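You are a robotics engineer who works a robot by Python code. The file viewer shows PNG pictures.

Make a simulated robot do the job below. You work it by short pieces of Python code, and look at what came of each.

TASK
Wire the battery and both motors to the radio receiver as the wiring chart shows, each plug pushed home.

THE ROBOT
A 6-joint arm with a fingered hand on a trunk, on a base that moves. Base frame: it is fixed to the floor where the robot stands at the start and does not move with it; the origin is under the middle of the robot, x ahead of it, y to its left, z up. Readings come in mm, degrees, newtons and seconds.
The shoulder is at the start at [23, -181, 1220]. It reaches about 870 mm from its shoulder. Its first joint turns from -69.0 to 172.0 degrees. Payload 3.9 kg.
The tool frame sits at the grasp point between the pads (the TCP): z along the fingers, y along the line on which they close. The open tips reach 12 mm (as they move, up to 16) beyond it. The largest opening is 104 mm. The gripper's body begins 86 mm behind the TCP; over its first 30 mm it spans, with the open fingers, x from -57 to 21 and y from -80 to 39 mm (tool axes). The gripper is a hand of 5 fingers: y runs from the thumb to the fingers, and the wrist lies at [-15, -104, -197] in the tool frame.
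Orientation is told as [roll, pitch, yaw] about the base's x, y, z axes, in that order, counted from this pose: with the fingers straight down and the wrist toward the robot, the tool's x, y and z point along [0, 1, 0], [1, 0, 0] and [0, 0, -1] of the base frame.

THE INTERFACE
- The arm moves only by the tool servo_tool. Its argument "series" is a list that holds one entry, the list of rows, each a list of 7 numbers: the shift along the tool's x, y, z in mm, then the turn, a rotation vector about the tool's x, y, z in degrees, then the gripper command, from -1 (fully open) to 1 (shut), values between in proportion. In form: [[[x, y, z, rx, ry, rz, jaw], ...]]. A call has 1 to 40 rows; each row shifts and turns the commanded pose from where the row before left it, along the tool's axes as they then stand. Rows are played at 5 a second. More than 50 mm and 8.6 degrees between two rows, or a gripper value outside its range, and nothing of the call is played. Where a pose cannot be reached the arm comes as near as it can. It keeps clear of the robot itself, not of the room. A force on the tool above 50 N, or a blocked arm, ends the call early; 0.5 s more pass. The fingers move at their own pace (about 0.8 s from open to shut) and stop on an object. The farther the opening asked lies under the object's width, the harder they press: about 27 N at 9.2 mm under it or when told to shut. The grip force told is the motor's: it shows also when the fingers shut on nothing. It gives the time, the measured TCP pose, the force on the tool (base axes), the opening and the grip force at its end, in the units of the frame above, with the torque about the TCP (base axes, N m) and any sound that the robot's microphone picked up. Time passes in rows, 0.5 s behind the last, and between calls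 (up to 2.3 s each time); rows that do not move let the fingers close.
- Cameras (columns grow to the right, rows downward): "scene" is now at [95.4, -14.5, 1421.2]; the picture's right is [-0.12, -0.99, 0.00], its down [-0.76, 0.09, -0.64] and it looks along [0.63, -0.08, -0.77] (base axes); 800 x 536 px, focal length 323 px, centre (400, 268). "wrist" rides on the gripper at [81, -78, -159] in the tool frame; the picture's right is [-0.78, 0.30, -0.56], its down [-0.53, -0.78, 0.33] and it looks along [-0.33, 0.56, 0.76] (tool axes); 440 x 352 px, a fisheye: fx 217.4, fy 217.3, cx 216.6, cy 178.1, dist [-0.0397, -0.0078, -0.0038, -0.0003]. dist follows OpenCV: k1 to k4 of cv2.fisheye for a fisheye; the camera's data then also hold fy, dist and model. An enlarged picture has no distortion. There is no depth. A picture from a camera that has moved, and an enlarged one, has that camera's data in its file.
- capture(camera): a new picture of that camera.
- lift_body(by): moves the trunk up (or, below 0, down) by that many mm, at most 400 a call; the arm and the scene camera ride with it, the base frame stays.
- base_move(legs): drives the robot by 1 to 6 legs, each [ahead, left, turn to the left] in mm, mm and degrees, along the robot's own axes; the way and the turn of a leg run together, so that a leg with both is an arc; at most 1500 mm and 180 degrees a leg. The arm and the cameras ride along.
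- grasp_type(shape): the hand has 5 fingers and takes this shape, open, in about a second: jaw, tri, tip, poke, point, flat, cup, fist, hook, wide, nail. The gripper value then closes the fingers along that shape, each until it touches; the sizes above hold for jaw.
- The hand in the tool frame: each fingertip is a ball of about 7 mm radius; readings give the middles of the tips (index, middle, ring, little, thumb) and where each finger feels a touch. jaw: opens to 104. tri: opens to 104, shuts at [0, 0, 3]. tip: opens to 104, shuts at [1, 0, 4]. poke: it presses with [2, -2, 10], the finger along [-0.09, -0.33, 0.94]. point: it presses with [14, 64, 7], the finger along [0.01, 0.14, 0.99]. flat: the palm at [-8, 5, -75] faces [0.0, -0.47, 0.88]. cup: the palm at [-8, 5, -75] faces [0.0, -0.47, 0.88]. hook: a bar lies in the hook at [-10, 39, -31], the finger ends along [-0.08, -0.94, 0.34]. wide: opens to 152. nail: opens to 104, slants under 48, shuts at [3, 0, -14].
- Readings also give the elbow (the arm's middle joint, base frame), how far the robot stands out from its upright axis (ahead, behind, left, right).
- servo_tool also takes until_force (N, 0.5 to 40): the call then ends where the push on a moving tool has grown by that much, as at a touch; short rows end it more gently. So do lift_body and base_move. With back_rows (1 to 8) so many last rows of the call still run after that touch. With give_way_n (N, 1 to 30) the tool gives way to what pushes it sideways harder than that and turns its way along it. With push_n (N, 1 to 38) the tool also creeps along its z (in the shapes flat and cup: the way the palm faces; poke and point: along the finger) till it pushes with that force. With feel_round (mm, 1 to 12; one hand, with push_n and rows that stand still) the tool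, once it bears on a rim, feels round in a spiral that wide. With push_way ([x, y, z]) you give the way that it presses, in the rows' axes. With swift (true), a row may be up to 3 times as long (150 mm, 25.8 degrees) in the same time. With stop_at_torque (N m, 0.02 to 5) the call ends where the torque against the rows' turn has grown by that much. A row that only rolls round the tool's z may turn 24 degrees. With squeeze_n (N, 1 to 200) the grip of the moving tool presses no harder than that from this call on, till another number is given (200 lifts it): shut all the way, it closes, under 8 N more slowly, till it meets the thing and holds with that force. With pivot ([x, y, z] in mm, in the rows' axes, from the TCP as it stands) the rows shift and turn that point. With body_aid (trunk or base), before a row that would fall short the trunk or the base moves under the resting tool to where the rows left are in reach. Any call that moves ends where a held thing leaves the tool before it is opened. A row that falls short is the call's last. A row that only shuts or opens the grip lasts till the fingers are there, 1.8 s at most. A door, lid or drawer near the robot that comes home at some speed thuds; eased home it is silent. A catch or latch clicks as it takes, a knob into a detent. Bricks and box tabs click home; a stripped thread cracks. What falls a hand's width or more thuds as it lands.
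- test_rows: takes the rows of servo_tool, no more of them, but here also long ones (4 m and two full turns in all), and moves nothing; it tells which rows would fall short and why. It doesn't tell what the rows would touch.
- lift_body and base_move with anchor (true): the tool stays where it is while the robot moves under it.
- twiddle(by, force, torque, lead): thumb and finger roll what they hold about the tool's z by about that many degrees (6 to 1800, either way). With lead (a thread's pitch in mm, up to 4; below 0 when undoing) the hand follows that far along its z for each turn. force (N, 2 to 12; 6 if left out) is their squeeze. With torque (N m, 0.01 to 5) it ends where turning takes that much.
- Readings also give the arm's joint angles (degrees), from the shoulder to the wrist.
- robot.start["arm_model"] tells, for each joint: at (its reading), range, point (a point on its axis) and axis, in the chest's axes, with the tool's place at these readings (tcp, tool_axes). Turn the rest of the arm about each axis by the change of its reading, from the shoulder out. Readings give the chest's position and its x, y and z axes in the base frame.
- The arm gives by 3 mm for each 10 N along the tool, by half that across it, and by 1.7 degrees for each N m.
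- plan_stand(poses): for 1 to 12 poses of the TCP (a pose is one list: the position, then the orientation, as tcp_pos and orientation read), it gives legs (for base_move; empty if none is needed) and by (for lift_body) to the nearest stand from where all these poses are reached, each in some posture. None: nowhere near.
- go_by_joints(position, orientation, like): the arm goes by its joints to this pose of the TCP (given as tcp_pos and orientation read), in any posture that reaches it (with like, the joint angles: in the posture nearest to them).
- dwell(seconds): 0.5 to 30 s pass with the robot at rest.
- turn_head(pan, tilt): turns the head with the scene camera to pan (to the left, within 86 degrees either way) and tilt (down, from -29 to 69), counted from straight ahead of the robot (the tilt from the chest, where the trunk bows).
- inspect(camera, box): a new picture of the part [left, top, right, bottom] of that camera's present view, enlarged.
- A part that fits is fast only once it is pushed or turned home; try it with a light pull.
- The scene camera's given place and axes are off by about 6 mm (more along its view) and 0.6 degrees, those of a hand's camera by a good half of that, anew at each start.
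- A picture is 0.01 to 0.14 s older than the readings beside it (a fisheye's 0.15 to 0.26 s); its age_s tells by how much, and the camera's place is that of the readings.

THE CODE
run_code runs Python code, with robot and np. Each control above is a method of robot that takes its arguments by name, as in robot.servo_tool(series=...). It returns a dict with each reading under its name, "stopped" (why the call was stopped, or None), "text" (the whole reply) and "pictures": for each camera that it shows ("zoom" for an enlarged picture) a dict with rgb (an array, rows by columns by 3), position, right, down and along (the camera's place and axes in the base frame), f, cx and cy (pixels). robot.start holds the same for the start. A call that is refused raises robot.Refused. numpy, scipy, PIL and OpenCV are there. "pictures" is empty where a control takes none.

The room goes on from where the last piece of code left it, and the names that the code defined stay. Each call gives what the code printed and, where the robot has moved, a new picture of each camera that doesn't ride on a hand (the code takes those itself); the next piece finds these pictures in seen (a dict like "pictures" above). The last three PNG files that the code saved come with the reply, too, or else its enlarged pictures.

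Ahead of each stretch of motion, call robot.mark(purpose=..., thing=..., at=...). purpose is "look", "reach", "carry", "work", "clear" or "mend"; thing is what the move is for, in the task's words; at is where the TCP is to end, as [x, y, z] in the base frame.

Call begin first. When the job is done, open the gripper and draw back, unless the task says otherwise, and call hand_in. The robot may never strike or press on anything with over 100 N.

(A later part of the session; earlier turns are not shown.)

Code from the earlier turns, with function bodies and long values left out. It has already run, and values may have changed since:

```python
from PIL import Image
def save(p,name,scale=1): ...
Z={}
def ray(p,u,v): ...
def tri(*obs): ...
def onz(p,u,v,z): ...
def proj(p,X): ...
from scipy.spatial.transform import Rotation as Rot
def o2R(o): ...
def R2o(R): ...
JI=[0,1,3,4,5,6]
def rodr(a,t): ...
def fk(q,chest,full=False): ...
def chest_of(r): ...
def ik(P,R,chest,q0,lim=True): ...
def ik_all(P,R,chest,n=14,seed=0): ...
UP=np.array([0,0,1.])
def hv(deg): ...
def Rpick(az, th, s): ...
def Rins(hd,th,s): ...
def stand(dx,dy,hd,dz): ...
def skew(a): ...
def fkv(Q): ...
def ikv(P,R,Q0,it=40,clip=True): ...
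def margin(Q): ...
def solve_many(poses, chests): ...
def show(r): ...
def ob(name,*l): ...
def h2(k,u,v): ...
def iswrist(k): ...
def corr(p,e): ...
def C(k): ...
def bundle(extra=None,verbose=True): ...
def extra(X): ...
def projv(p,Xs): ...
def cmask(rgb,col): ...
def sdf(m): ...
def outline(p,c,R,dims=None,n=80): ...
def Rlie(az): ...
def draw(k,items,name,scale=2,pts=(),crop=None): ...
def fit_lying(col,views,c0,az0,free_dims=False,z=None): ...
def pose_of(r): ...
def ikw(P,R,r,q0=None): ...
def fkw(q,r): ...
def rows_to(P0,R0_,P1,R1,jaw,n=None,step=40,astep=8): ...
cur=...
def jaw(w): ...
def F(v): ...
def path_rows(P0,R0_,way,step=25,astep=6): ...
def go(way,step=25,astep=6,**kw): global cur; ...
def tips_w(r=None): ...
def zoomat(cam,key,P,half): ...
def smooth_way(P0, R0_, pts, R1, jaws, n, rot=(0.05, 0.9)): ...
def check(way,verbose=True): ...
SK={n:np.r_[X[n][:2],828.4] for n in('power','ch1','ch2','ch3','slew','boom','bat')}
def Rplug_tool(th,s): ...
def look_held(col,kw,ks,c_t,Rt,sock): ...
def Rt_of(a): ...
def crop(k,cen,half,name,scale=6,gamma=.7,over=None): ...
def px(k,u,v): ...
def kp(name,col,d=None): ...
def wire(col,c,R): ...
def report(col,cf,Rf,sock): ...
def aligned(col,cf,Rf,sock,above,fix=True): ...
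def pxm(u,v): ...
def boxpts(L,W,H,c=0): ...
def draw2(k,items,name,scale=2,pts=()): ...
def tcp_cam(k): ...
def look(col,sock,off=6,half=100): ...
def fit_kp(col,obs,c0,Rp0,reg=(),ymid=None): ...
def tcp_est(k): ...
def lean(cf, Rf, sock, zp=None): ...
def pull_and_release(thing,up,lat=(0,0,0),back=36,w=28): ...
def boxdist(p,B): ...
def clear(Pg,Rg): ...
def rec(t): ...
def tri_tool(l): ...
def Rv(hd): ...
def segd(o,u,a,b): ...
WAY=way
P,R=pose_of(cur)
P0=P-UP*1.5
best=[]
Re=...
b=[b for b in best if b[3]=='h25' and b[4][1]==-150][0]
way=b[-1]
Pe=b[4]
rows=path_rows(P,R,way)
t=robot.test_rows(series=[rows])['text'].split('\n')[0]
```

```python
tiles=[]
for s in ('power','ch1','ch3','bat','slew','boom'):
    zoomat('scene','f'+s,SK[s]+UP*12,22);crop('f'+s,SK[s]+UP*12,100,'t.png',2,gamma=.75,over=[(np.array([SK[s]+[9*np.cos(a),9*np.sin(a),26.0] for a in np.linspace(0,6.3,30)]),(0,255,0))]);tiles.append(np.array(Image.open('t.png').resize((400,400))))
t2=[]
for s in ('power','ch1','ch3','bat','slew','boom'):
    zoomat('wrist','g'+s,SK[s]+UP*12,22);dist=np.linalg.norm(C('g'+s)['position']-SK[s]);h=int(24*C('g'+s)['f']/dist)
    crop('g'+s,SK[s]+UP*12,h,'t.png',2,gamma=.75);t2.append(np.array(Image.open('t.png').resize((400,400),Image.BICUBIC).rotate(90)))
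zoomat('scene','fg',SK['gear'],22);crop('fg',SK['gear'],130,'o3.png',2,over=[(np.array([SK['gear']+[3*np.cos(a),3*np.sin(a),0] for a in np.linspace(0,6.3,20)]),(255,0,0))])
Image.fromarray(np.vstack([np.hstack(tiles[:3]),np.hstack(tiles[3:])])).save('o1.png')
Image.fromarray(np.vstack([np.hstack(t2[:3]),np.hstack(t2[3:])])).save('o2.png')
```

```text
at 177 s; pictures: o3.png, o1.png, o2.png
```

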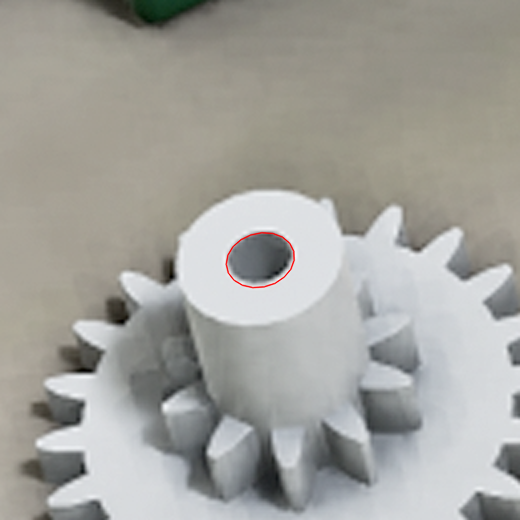

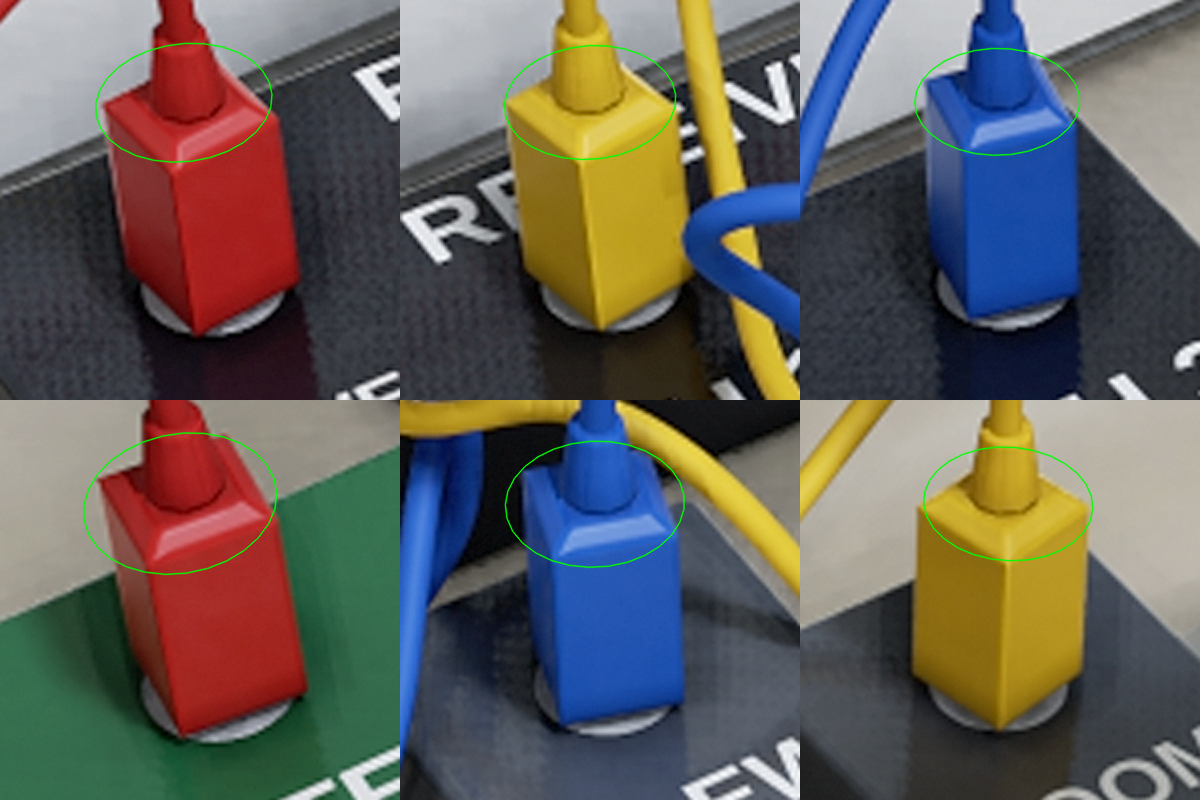

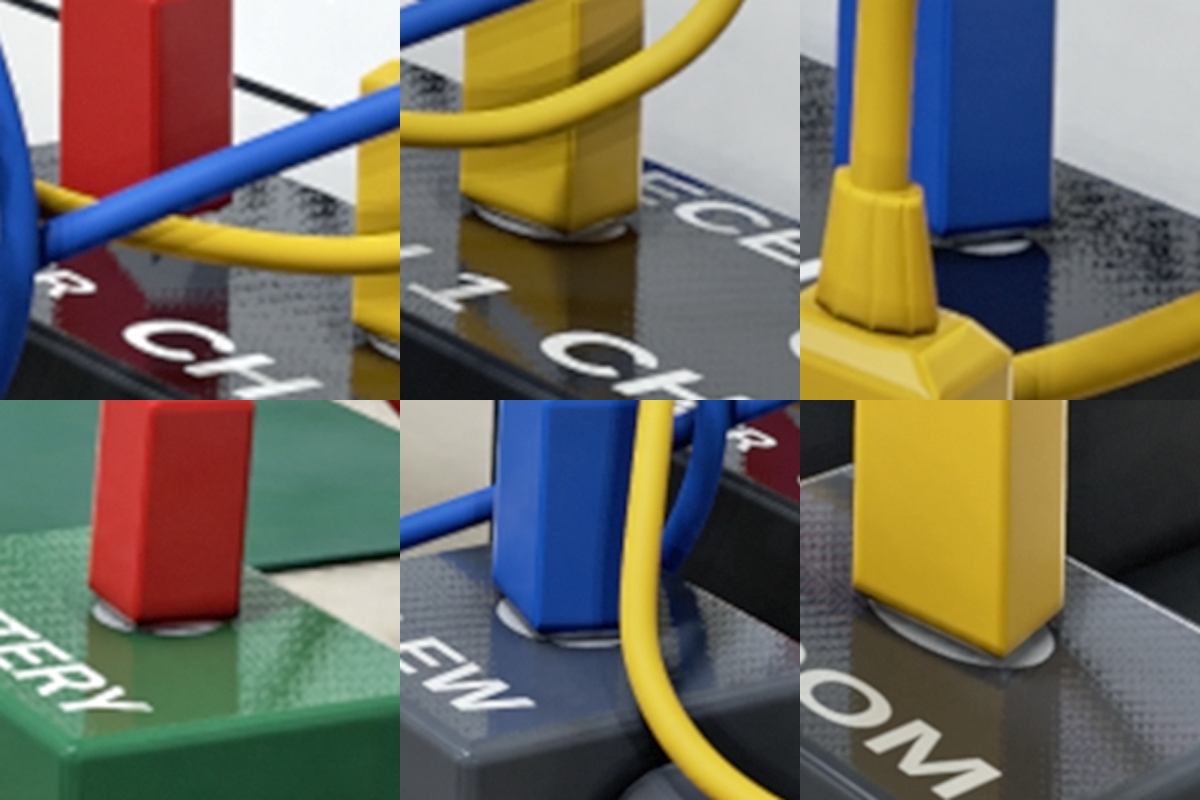

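Request:
hand_in()

```text
Handed in.
```

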